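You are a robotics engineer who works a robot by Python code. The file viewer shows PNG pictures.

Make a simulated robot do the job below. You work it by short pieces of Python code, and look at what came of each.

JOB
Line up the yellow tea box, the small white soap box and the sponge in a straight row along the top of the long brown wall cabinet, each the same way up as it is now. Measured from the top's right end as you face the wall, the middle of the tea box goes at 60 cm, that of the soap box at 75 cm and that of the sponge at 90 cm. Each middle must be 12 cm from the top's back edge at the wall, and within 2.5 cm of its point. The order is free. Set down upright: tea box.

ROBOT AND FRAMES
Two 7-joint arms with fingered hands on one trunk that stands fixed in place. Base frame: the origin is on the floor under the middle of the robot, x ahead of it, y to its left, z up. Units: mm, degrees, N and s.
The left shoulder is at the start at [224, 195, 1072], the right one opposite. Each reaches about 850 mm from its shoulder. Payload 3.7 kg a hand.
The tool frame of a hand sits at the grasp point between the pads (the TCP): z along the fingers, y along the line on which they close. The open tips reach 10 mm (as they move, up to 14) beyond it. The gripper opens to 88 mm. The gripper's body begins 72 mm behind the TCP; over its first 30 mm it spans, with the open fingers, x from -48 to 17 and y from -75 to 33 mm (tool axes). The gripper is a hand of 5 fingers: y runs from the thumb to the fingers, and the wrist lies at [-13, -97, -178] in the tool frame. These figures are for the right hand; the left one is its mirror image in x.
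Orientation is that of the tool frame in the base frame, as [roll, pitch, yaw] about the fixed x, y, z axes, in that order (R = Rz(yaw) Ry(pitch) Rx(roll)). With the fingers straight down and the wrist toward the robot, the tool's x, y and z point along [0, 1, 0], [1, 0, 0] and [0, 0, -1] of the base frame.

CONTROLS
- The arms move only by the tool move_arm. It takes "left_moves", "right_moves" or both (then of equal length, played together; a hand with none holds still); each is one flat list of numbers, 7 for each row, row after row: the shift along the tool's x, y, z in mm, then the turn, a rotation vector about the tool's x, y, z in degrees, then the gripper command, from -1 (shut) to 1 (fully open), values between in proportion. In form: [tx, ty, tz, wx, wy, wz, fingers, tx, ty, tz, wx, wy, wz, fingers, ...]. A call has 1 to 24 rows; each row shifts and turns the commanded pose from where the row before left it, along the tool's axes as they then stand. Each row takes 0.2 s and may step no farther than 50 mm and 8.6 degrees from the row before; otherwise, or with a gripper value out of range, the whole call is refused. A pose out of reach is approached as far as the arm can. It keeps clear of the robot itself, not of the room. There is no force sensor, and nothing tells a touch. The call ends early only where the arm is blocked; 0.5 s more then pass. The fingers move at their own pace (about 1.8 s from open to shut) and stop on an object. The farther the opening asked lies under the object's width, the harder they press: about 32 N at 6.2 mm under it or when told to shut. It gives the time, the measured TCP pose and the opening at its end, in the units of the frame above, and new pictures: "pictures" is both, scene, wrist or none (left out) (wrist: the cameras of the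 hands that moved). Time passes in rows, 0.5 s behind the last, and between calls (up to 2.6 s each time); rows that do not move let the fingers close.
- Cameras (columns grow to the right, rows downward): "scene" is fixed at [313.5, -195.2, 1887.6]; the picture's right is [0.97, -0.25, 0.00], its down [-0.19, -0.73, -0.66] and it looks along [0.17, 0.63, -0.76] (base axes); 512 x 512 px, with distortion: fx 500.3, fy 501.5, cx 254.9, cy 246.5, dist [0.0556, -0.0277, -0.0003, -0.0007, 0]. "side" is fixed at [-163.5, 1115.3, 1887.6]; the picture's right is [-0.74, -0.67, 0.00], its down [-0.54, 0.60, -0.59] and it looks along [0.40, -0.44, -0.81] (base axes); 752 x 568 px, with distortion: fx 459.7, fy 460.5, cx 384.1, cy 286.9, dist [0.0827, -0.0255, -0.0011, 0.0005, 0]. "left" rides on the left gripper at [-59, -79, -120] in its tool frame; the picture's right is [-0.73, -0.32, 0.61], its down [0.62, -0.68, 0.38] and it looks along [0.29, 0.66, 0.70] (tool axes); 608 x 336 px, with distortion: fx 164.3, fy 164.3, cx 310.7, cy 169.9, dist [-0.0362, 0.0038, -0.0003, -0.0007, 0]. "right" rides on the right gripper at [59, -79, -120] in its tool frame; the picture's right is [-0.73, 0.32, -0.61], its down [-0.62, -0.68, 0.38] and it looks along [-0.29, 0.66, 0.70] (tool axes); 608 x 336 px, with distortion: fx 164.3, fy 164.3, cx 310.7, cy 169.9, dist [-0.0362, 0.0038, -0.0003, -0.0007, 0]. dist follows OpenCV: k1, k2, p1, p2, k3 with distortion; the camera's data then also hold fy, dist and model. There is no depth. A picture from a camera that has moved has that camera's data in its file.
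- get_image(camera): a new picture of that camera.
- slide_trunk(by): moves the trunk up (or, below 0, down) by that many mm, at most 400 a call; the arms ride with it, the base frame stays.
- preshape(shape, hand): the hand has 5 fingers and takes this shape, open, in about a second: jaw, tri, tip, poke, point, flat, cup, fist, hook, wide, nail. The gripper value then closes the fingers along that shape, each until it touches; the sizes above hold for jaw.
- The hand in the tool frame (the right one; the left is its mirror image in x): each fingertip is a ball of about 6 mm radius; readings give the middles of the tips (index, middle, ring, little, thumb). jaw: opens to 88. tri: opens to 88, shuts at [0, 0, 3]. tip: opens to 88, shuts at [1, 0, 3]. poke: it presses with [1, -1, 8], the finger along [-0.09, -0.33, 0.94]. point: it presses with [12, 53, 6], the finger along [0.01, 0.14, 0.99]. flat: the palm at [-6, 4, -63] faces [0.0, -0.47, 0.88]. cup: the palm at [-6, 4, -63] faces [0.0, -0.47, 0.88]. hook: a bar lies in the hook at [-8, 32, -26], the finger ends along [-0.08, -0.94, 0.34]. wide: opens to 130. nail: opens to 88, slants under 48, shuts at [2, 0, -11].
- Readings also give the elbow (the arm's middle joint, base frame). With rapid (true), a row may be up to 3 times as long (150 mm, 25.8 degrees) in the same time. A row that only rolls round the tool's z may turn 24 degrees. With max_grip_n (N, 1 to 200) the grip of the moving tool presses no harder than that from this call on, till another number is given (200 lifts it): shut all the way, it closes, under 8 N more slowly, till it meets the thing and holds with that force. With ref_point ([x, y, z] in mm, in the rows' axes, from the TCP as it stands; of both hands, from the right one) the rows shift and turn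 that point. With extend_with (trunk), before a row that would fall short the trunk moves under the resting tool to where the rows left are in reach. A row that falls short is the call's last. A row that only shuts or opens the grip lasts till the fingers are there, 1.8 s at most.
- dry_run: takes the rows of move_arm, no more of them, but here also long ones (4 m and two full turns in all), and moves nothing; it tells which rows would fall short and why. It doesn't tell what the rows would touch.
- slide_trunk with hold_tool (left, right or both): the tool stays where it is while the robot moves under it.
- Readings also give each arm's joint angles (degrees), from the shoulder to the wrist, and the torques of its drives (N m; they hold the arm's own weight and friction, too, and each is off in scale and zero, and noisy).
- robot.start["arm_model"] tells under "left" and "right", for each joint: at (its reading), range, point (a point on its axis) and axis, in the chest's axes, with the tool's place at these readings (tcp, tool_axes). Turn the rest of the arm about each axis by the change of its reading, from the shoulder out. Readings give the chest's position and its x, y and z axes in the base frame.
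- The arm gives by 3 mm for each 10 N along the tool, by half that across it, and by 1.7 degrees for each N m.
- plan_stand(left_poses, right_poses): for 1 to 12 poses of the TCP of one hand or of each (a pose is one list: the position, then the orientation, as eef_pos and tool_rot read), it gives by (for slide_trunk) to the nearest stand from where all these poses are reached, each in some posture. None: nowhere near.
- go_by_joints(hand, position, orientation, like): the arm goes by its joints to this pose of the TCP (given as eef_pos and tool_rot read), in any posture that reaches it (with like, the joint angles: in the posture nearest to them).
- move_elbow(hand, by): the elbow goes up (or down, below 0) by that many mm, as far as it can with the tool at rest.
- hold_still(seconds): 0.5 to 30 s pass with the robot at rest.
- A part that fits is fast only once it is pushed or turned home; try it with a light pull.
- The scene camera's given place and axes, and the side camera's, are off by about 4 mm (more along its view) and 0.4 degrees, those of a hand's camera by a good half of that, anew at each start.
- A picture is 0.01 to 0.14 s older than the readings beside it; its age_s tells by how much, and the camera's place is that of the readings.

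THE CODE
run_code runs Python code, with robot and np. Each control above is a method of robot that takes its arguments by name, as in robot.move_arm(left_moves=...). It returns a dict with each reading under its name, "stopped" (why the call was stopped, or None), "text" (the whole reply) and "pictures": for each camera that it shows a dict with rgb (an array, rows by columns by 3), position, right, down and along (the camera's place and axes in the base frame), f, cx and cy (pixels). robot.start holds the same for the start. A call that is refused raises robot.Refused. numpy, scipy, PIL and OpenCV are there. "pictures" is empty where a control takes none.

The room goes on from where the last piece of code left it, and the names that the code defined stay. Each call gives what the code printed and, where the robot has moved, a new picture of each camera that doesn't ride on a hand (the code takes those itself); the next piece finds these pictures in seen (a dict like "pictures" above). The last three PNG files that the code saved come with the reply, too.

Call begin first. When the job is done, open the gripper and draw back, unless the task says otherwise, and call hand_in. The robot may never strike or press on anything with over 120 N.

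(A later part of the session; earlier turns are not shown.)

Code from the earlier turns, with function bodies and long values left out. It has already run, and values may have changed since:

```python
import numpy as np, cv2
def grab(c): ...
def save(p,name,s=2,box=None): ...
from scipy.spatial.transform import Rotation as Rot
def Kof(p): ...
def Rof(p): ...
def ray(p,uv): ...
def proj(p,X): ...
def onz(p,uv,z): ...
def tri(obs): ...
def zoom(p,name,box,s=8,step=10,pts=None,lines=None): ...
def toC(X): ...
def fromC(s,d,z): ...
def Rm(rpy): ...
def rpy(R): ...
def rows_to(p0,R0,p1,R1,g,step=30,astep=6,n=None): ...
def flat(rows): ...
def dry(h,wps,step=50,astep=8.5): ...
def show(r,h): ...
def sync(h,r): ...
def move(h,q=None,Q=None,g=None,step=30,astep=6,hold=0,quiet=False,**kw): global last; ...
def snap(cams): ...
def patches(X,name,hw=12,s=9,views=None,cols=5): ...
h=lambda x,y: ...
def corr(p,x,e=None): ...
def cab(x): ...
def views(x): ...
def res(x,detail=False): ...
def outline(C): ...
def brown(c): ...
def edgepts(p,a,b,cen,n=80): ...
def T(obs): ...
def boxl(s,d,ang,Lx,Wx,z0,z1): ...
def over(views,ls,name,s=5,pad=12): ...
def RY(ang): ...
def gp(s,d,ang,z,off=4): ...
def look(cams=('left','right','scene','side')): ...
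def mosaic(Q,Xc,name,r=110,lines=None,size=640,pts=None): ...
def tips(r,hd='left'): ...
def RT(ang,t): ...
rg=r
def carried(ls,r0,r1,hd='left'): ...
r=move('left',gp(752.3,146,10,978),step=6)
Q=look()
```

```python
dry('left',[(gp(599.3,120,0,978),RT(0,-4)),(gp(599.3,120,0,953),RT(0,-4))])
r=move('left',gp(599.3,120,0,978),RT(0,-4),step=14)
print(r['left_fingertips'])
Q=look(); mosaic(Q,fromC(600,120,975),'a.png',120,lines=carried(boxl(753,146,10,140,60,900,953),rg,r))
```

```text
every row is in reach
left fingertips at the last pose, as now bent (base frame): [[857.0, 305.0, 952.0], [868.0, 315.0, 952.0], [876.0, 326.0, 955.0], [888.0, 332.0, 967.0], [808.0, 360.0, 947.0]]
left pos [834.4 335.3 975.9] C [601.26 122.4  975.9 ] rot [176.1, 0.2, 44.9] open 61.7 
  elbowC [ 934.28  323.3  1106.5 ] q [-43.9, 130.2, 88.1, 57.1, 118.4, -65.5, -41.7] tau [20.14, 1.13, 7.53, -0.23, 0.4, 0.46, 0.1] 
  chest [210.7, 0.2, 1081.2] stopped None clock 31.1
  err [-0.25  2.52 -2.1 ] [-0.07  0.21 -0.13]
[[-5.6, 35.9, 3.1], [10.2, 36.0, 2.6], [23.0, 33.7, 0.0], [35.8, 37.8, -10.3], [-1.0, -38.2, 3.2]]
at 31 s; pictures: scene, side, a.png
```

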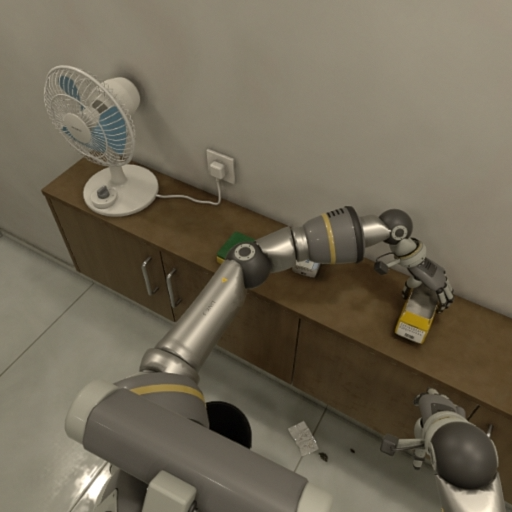

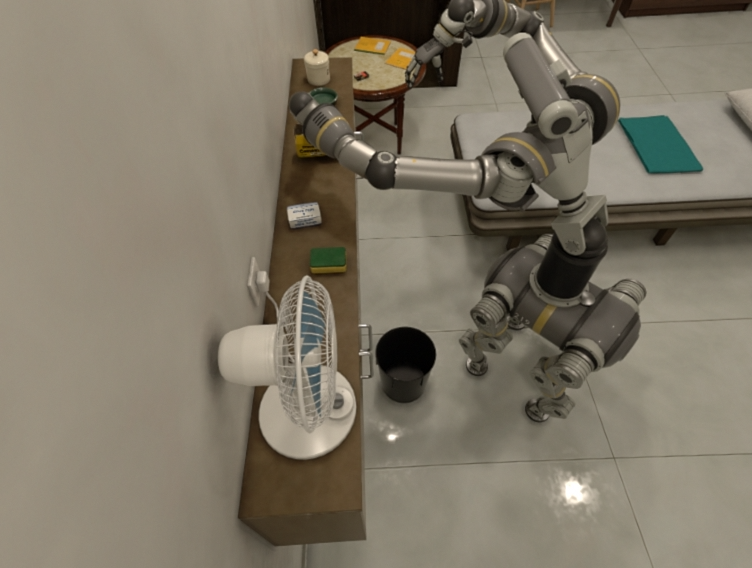

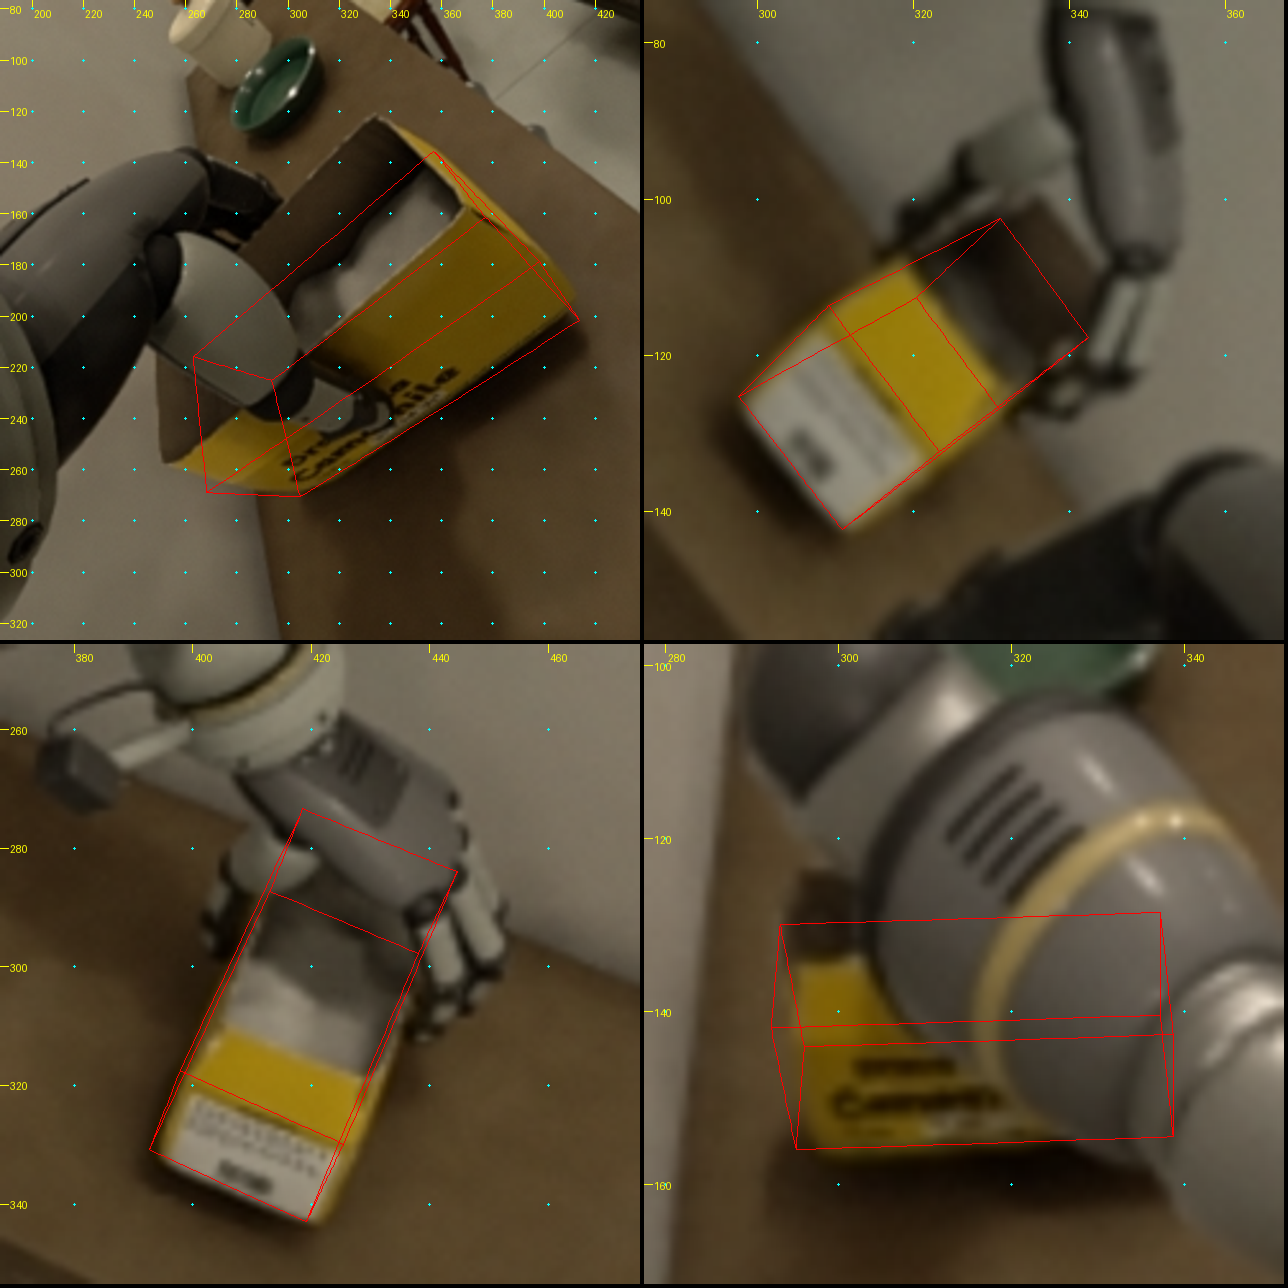

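```python
move('left',gp(599,120.5,0,962),step=6,quiet=True)
r=move('left',gp(599,120.5,0,954),step=3)
Q=look(); mosaic(Q,fromC(600,120,955),'a.png',120,lines=boxl(600,120,0,140,60,900,953))
```

```text
left pos [834.9 332.4 953.9] C [598.85 124.1  953.9 ] rot [176.1, 0.1, 45.0] open 61.7 
  elbowC [ 934.99  317.36 1096.7 ] q [-46.0, 129.6, 87.6, 58.4, 118.6, -62.9, -42.4] tau [19.23, 1.28, 7.02, -0.85, 0.4, 0.42, 0.04] 
  chest [210.5, 0.1, 1081.3] stopped None clock 33.7
  err [ 0.39  0.18 -0.1 ] [-0.    0.14 -0.03]
at 34 s; pictures: scene, side, a.png
```

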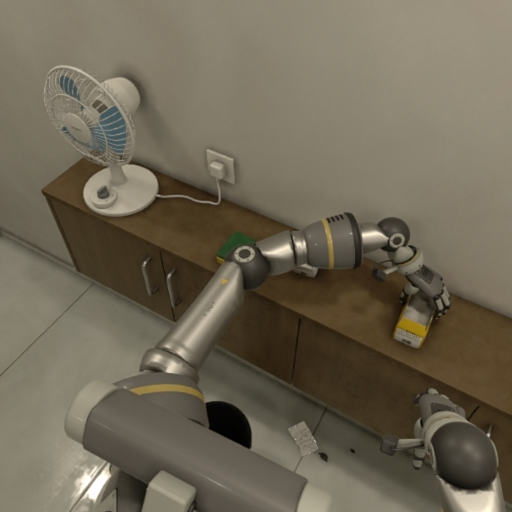

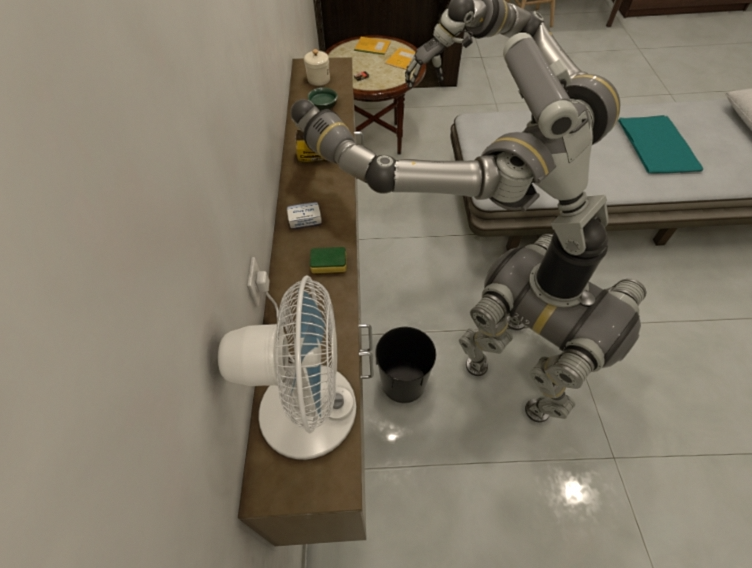

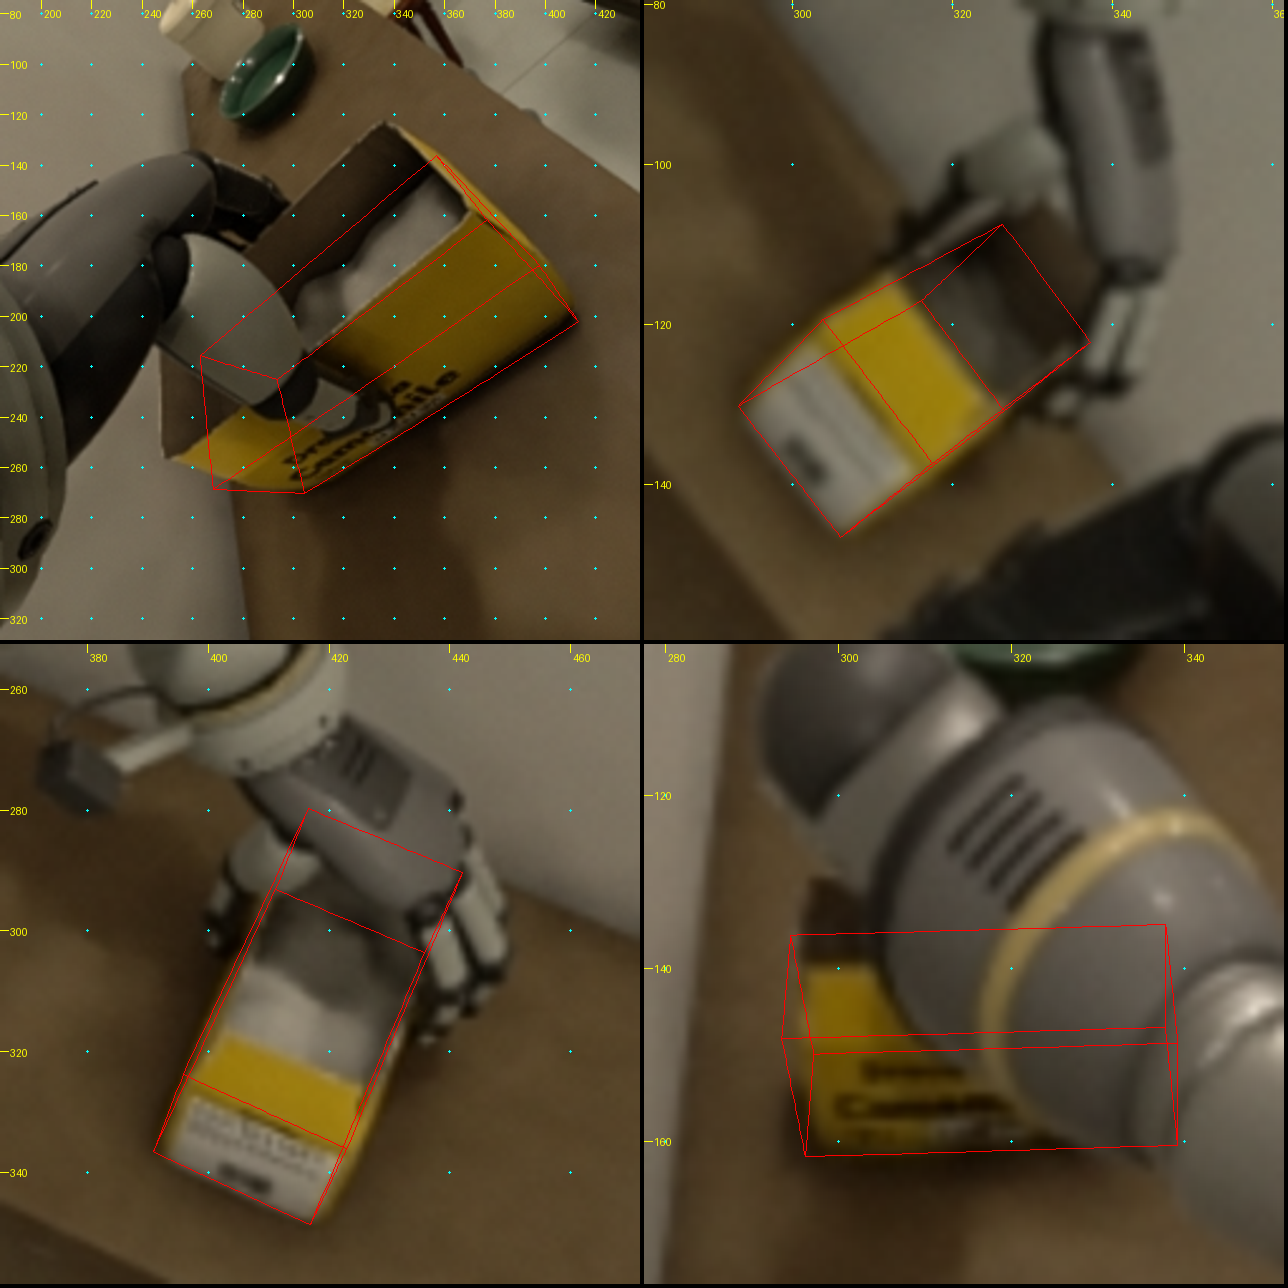

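```python
r=move('left',gp(599,120.5,0,952),step=2)
for g in (0.45,0.6,0.8,1.0):
    r=move('left',g=g,quiet=True); print(r['left_opening'])
r=move('left',gp(599,120.5,0,1020),step=10)
Q=look(); mosaic(Q,fromC(600,120,955),'a.png',120,lines=boxl(600,120,0,140,60,900,953))
```

```text
left pos [835.7 332.1 952.7] C [598.08 123.74 952.7 ] rot [175.9, -0.1, 45.0] open 61.7 
  elbowC [ 934.99  317.36 1096.7 ] q [-46.1, 129.6, 87.6, 58.4, 118.6, -62.7, -42.4] tau [17.61, 1.34, 6.53, -0.84, 0.35, 0.24, 0.05] 
  chest [210.4, -0.0, 1081.4] stopped None clock 34.1
  err [ 1.19 -0.12  0.7 ] [ 0.   -0.14 -0.03]
63.5
69.7
78.1
87.1
left pos [ 835.7  332.8 1018.8] C [ 598.57  123.25 1018.8 ] rot [176.1, 0.2, 45.0] open 87.2 
  elbowC [ 922.12  323.59 1124.7 ] q [-41.4, 132.5, 90.8, 53.4, 116.8, -70.6, -40.6] tau [19.75, 2.21, 6.34, -0.31, 0.34, 0.21, 0.08] 
  chest [209.2, -0.2, 1082.1] stopped None clock 38.6
  err [ 1.19  0.58 -1.2 ] [-0.07  0.21 -0.03]
at 39 s; pictures: scene, side, a.png
```

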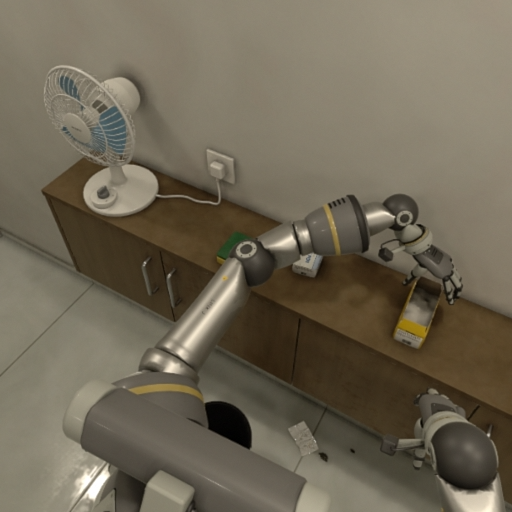

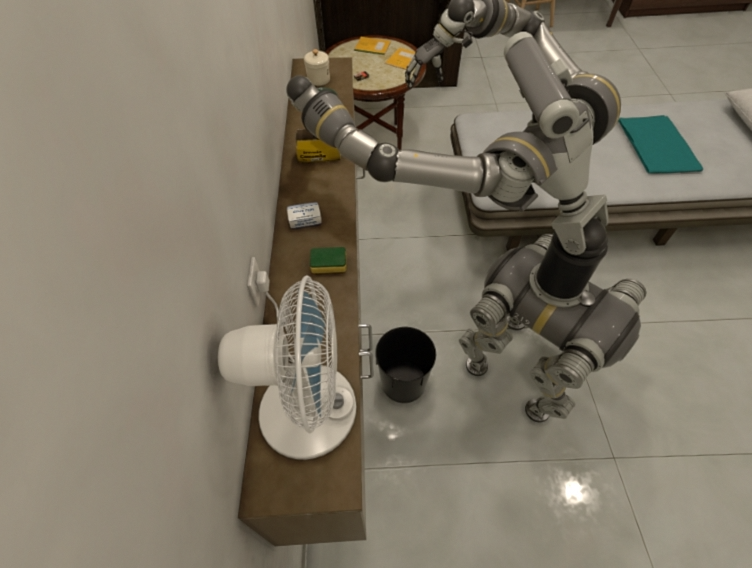

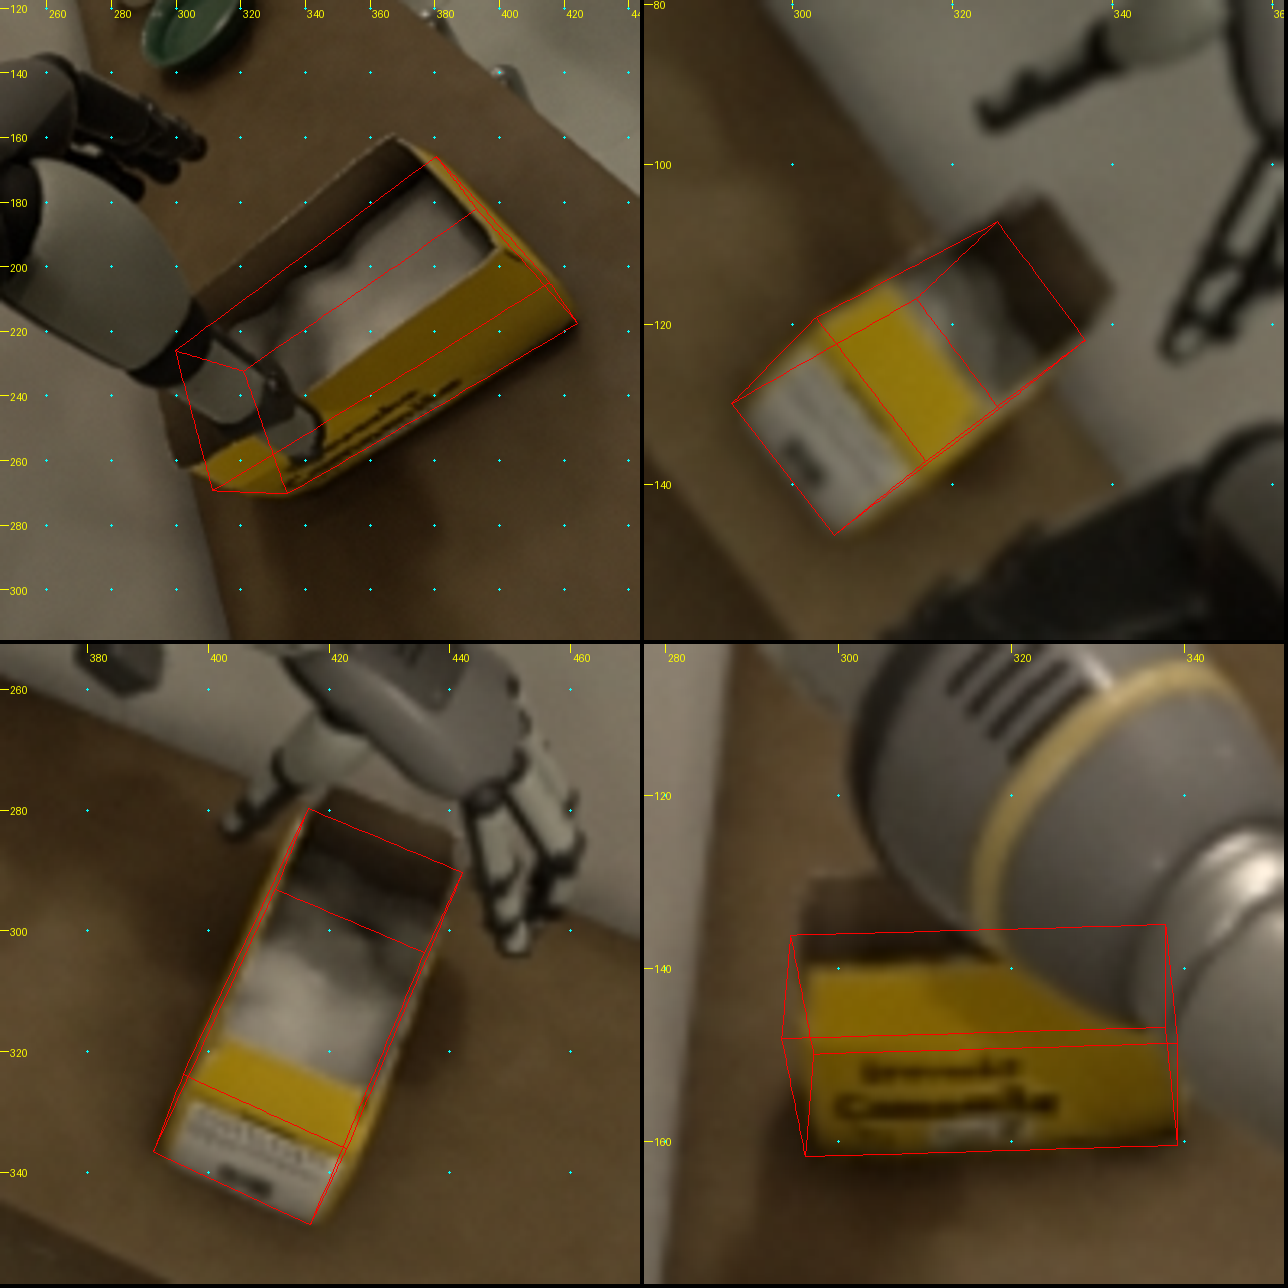

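```python
dry('left',[(gp(889,89,-10,1020),RY(-10)),(gp(889,89,-10,918),RY(-10)),(gp(750,120,0,940),RY(0)),(gp(750,120,0,918),RY(0))])
move('left',gp(800,110,-5,1020),RY(-5),step=25,quiet=True)
r=move('left',gp(889,89,-10,965),RY(-10),step=20)
print(toC(tips(r)))
Q=look(); mosaic(Q,fromC(889,89,935),'a.png',100,lines=boxl(889,89,-10,91,58,900,933),pts=tips(r))
```

```text
every row is in reach
left fingertips at the last pose, as now bent (base frame): [[759.0, 403.0, 914.0], [770.0, 411.0, 913.0], [781.0, 420.0, 917.0], [789.0, 431.0, 933.0], [693.0, 475.0, 916.0]]
left pos [652.8 559.6 965.4] C [888.25  92.03 965.4 ] rot [179.8, -0.1, 55.1] open 87.2 
  elbowC [1113.99  373.33 1087.2 ] q [-36.9, 97.2, 83.9, 68.7, 116.4, -75.6, -50.3] tau [9.73, 4.76, 7.51, 0.02, 0.39, 0.11, 0.03] 
  chest [209.0, -0.2, 1082.2] stopped None clock 42.4
  err [0.68 0.6  0.4 ] [-0.03 -0.22  0.07]
[[840.03  88.44 962.66]
 [841.17  74.53 961.29]
 [842.88  60.42 965.62]
 [846.63  48.21 981.73]
 [938.29 100.81 964.02]]
at 42 s; pictures: scene, side, a.png
```

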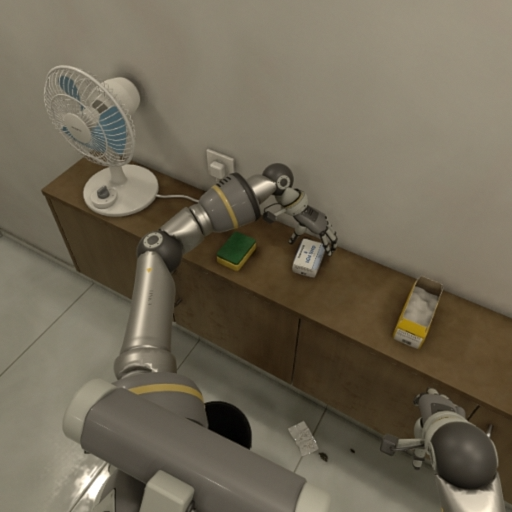

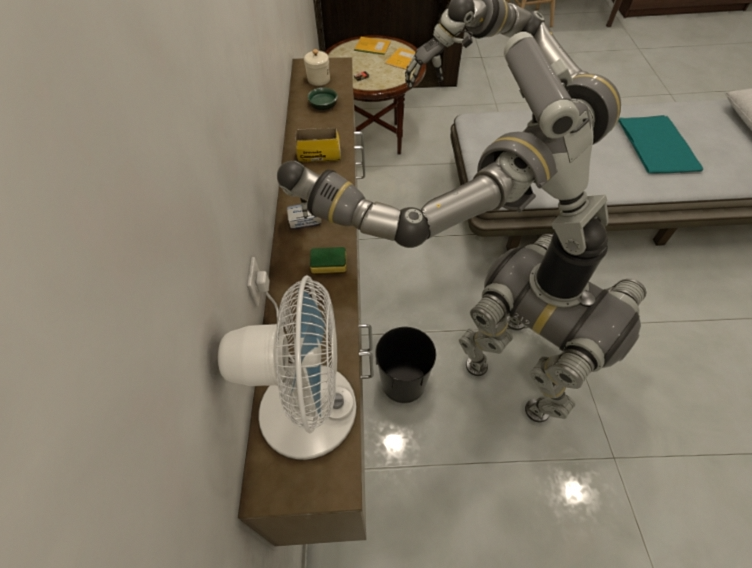

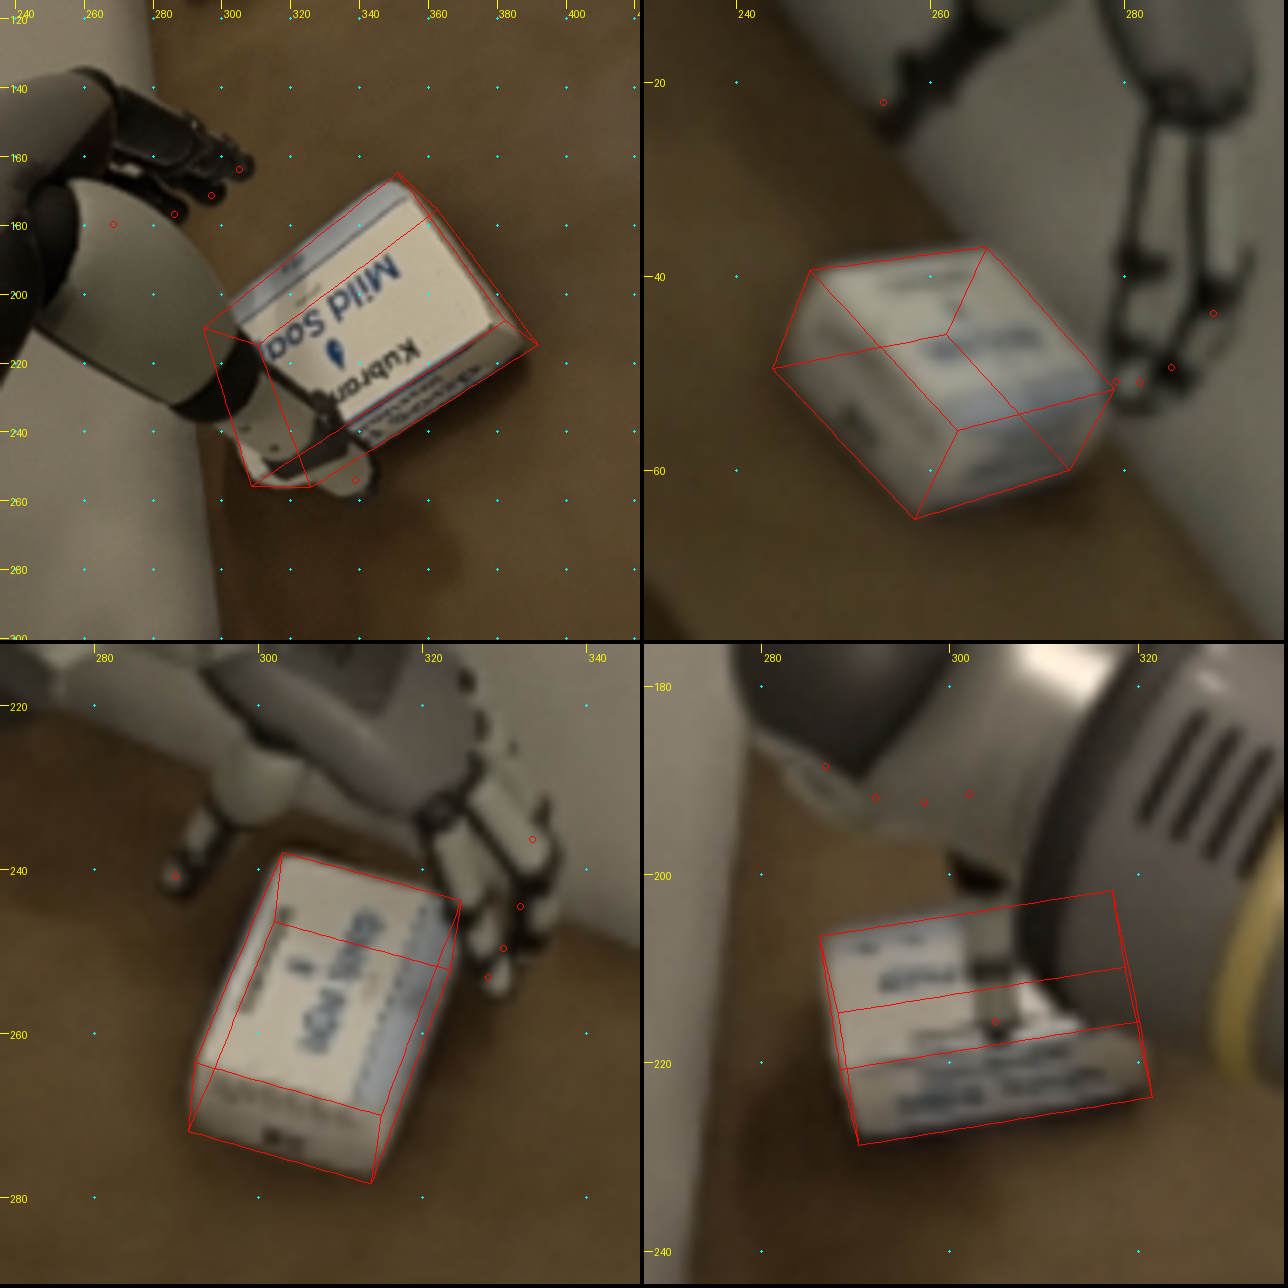

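```python
r=move('left',gp(889,89,-10,919),step=8)
print(toC(tips(r)))
r=move('left',g=-1,hold=3,max_grip_n=10); rg=r
print(r['left_fingertips'])
Q=look(); mosaic(Q,fromC(889,89,925),'a.png',100,lines=boxl(889,89,-10,91,58,900,933))
```

```text
left pos [653.4 559.6 916.7] C [887.83  91.61 916.7 ] rot [179.8, -0.1, 55.1] open 87.2 
  elbowC [1118.16  374.1  1080.8 ] q [-40.8, 96.1, 79.9, 70.2, 119.5, -68.8, -53.6] tau [9.45, 3.33, 7.46, -0.26, 0.43, 0.22, -0.01] 
  chest [209.1, -0.2, 1082.2] stopped None clock 44.0
  err [ 1.28  0.6  -2.3 ] [-0.03 -0.22  0.07]
[[839.61  88.02 913.96]
 [840.75  74.1  912.59]
 [842.46  59.99 916.92]
 [846.21  47.79 933.03]
 [937.86 100.39 915.32]]
left pos [653.3 559.8 916.8] C [888.04  91.54 916.8 ] rot [179.9, -0.1, 55.1] open 64.1 
  elbowC [1118.16  374.1  1080.8 ] q [-40.8, 96.1, 79.9, 70.1, 119.5, -68.8, -53.6] tau [10.11, 3.67, 7.65, -0.12, 0.49, 0.25, 0.06] 
  chest [209.0, -0.2, 1082.2] stopped None clock 45.9
  err [ 1.18  0.8  -2.2 ] [ 0.02 -0.14  0.07]
[[-5.1, 42.1, 5.0], [9.1, 36.3, 2.9], [22.8, 35.9, -0.3], [35.8, 36.6, -10.2], [-0.5, -34.4, 3.3]]
at 46 s; pictures: scene, side, a.png
```

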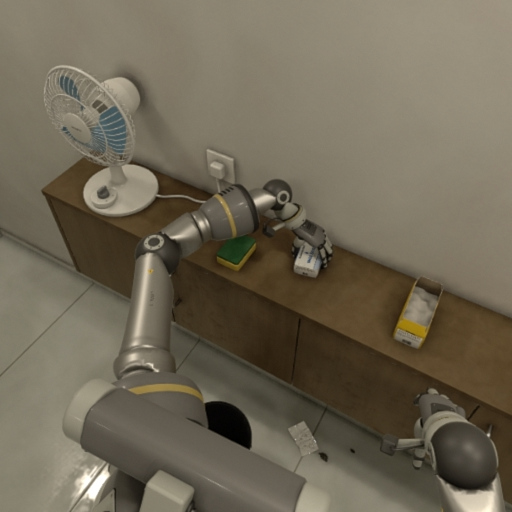

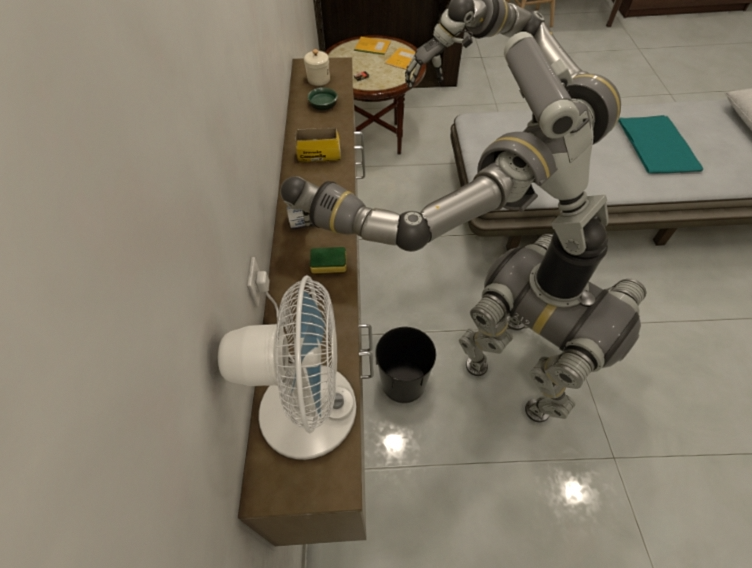

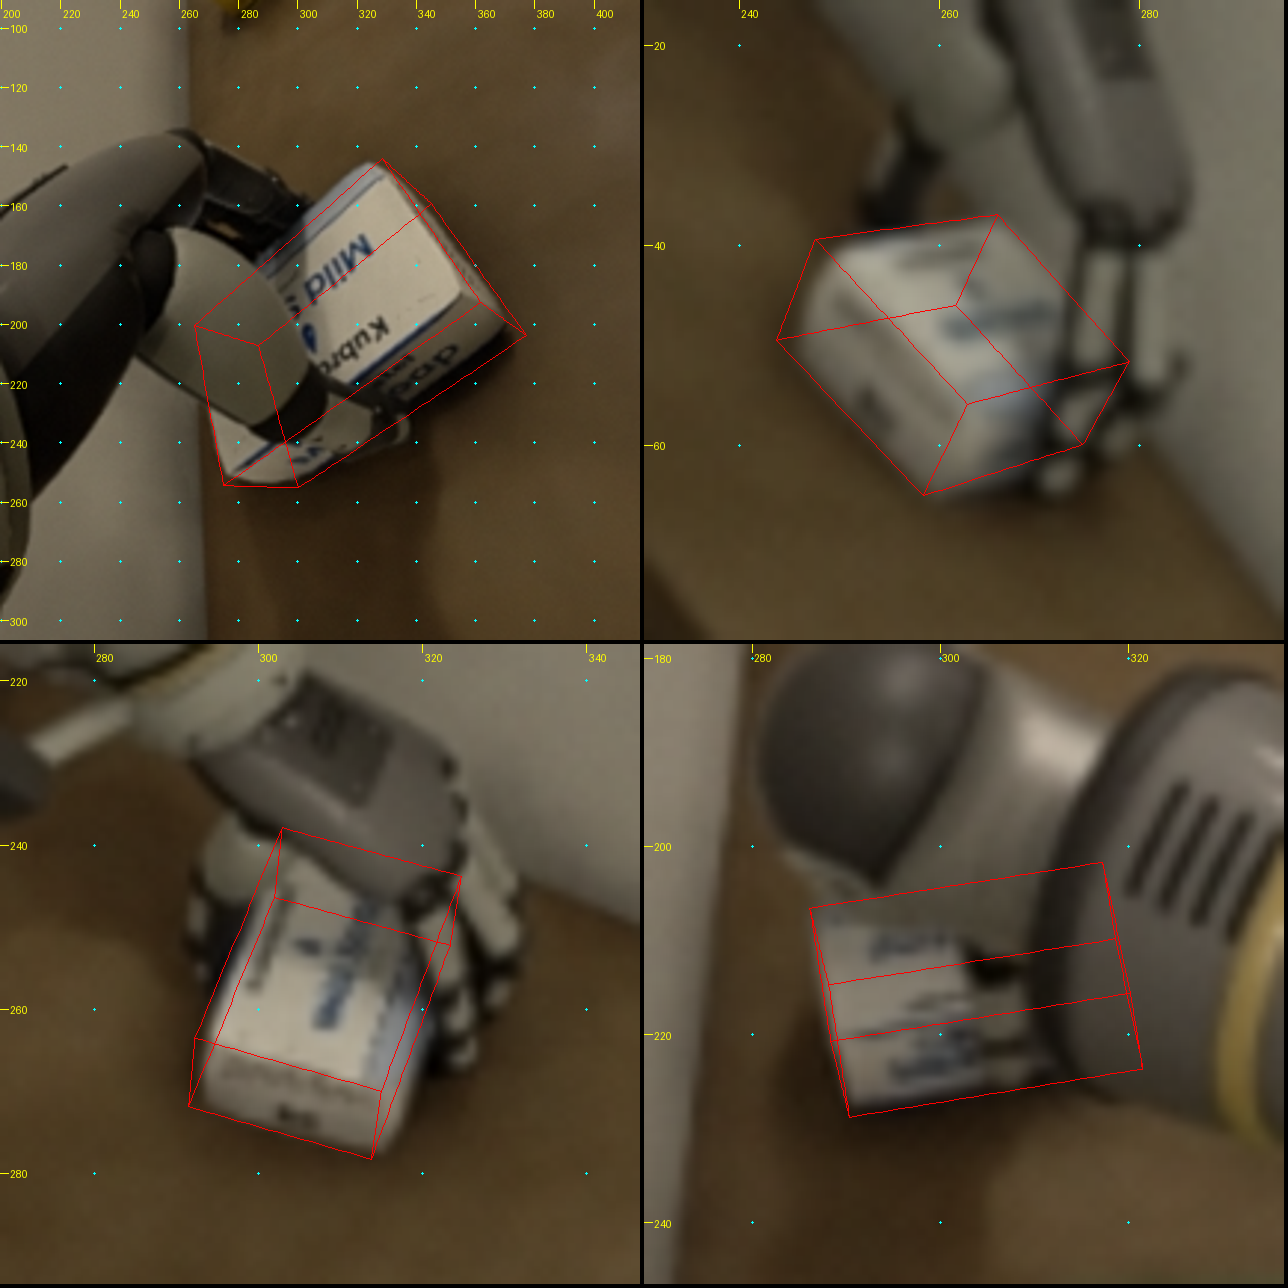

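```python
r=move('left',hold=3,quiet=True); print(r['left_fingertips'],r['left_opening'])
r=move('left',gp(889,89,-10,940),step=5)
print(r['left_fingertips'])
Q=look(); mosaic(Q,fromC(889,89,940),'a.png',100,lines=carried(boxl(889,89,-10,91,58,900,933),rg,r))
```

```text
[[-5.5, 38.4, 5.0], [10.3, 34.0, 3.1], [23.7, 34.2, -0.5], [36.7, 35.5, -9.8], [-1.4, -34.8, 2.6]] 61.7
left pos [653.4 559.6 939.5] C [887.83  91.61 939.5 ] rot [179.8, -0.1, 55.1] open 61.7 
  elbowC [1115.83  372.76 1082.  ] q [-38.2, 96.4, 80.8, 69.8, 118.1, -71.8, -52.0] tau [10.77, 4.69, 7.81, -0.53, 0.45, 0.18, 0.05] 
  chest [209.1, -0.2, 1082.2] stopped None clock 48.2
  err [ 1.28  0.6  -0.5 ] [-0.03 -0.22  0.07]
[[-5.5, 38.4, 5.0], [8.4, 34.8, 2.8], [23.7, 34.2, -0.5], [36.7, 35.5, -9.8], [-0.1, -35.3, 2.7]]
at 48 s; pictures: scene, side, a.png
```

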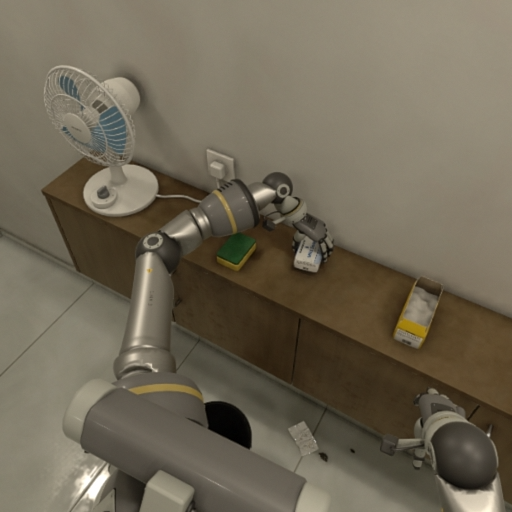

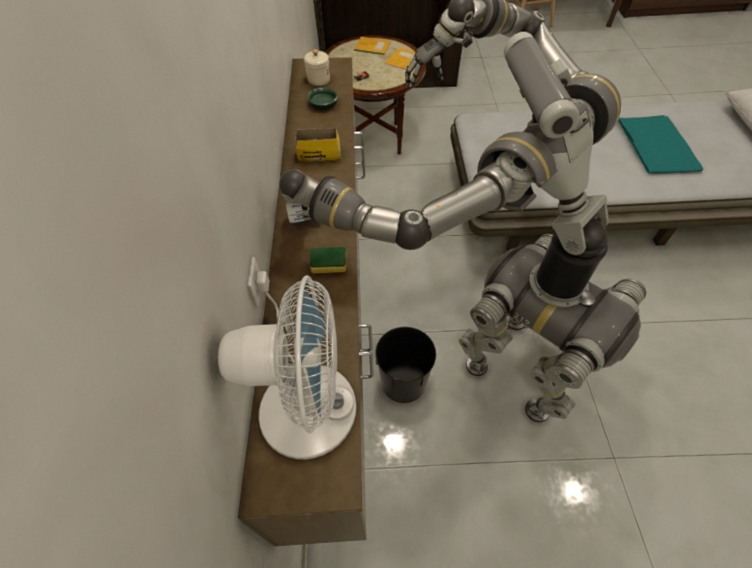

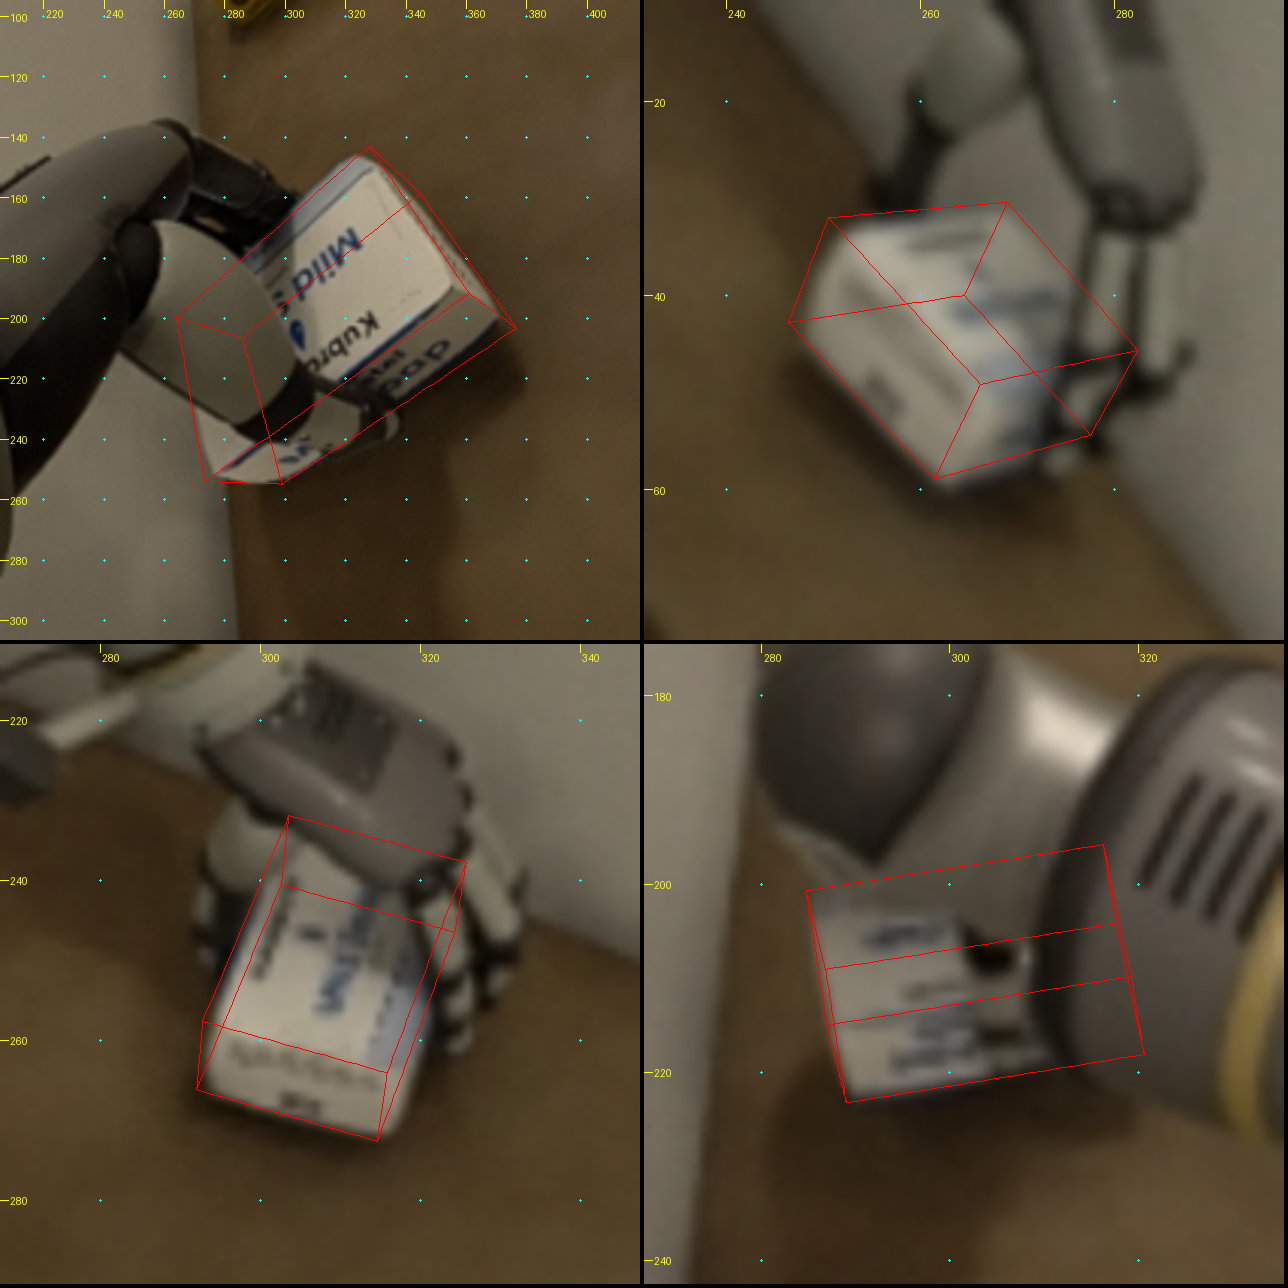

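```python
r=move('left',gp(751,119,3,942),RY(3),step=14)
print(r['left_fingertips'])
Q=look(); mosaic(Q,fromC(750,120,940),'a.png',100,lines=boxl(750,120,0,91,58,923,956))
```

```text
left pos [728.8 440.5 939.7] C [750.32 122.59 939.7 ] rot [-180.0, 0.1, 42.1] open 61.7 
  elbowC [1048.35  338.15 1093.5 ] q [-42.8, 110.0, 84.5, 71.2, 119.7, -70.1, -50.6] tau [15.11, 2.68, 8.2, -0.62, 0.52, 0.19, 0.03] 
  chest [210.5, -0.4, 1081.0] stopped None clock 51.0
  err [ 0.92 -0.35 -2.3 ] [-0.07  0.07  0.07]
[[-5.5, 38.4, 5.0], [8.4, 34.8, 2.8], [23.7, 34.2, -0.5], [36.7, 35.5, -9.8], [-0.1, -35.3, 2.7]]
at 51 s; pictures: scene, side, a.png
```

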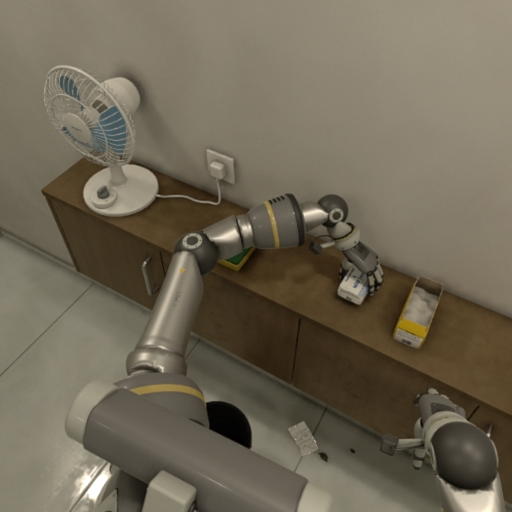

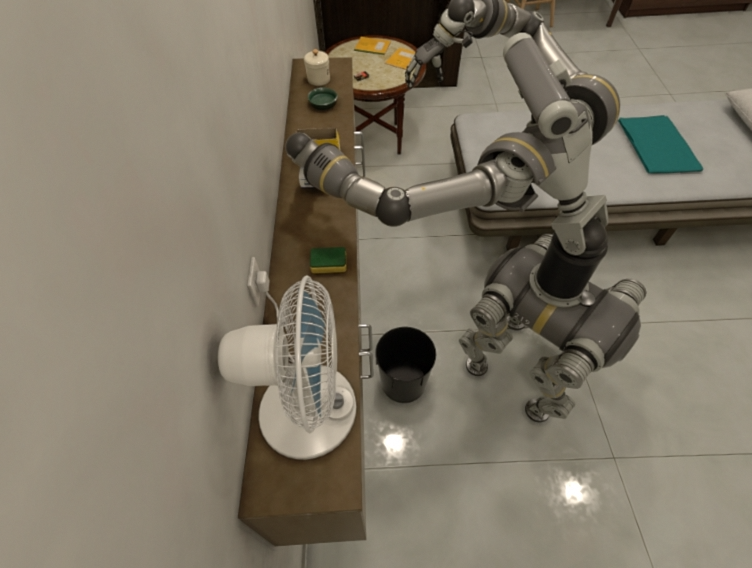

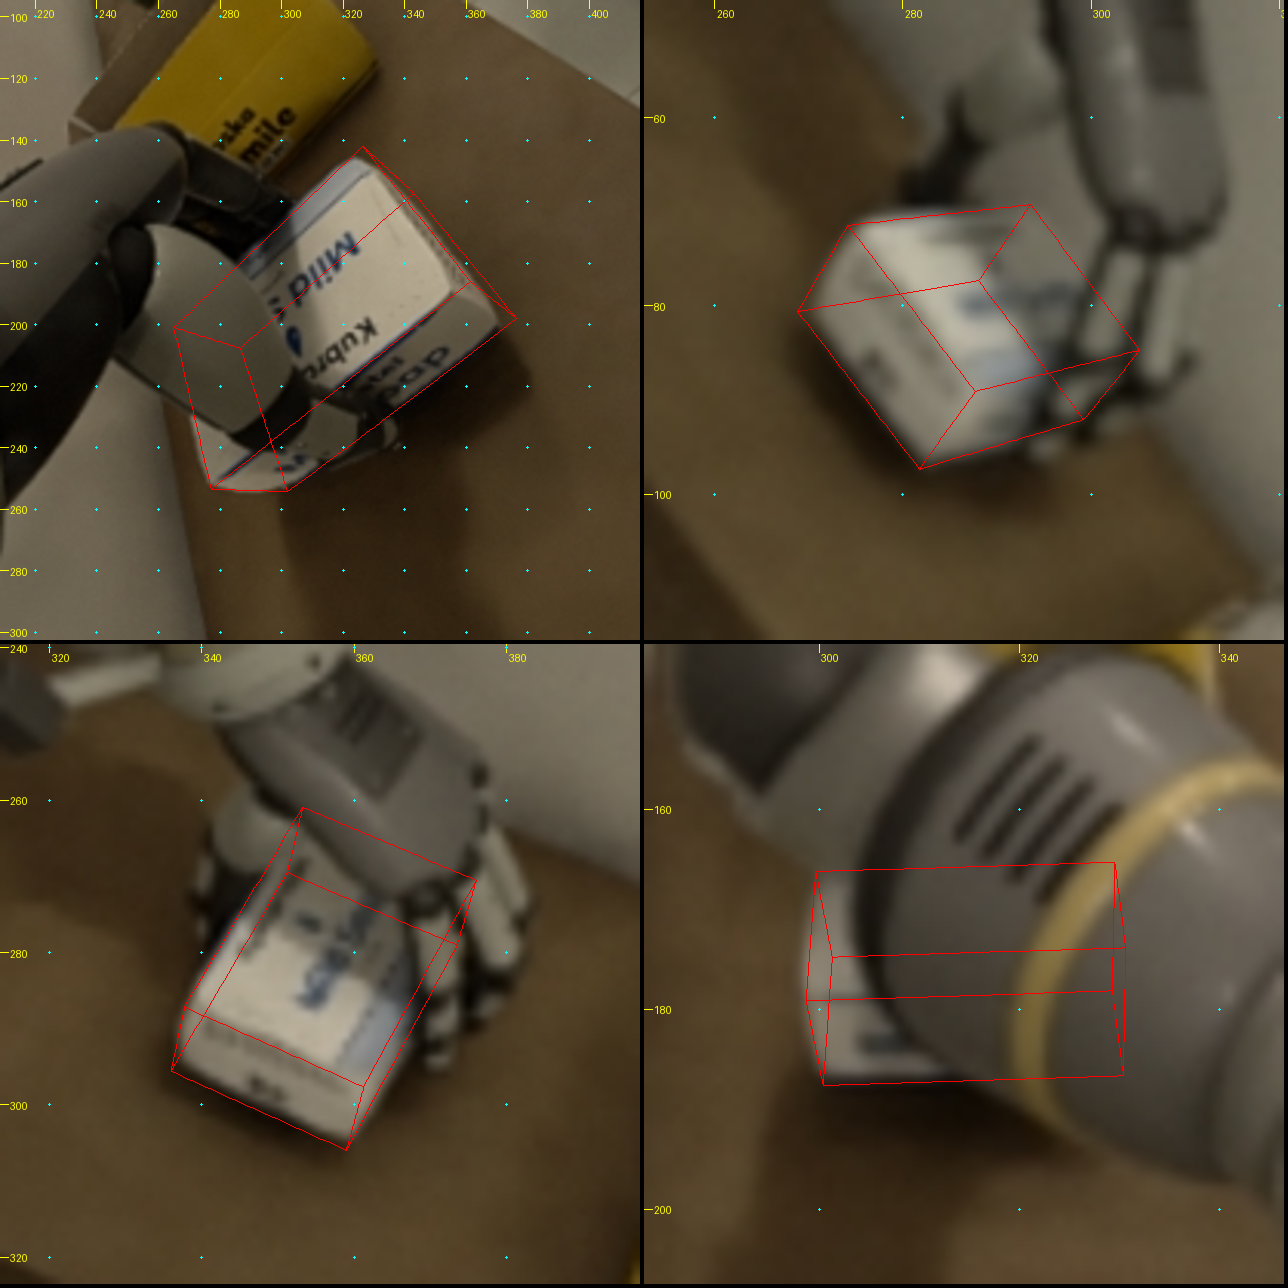

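```python
move('left',gp(751,119.5,3,926),step=6,quiet=True)
r=move('left',gp(751,119.5,3,918.5),step=3)
assert abs(r['left_eef_pos'][2]-917)<2.5
for g in (0.42,0.55,0.75,1.0):
    r=move('left',g=g,quiet=True); print(r['left_opening'])
r=move('left',gp(751,119.5,3,990),step=10)
Q=look(); mosaic(Q,fromC(750,120,925),'a.png',100,lines=boxl(750,120,0,91,58,900,933))
```

```text
left pos [728.2 440.7 917.3] C [750.88 122.87 917.3 ] rot [-180.0, 0.1, 42.1] open 61.0 
  elbowC [1048.7   338.93 1083.7 ] q [-44.9, 109.6, 83.4, 71.9, 120.5, -67.1, -52.0] tau [14.48, 1.85, 7.97, -0.83, 0.53, 0.31, 0.04] 
  chest [210.5, -0.3, 1081.0] stopped None clock 53.0
  err [ 0.67  0.21 -1.2 ] [-0.07  0.07  0.07]
64.3
66.8
76.7
86.0
left pos [729.1 441.1 988. ] C [750.53 121.96 988.  ] rot [-180.0, 0.1, 42.1] open 81.3 
  elbowC [1041.84  338.16 1108.2 ] q [-36.6, 111.4, 84.1, 69.3, 119.4, -75.5, -48.3] tau [14.68, 3.88, 7.53, -0.06, 0.36, 0.19, 0.05] 
  chest [210.4, -0.3, 1081.1] stopped None clock 58.3
  err [ 1.57  0.61 -2.  ] [-0.07  0.07  0.07]
at 58 s; pictures: scene, side, a.png
```

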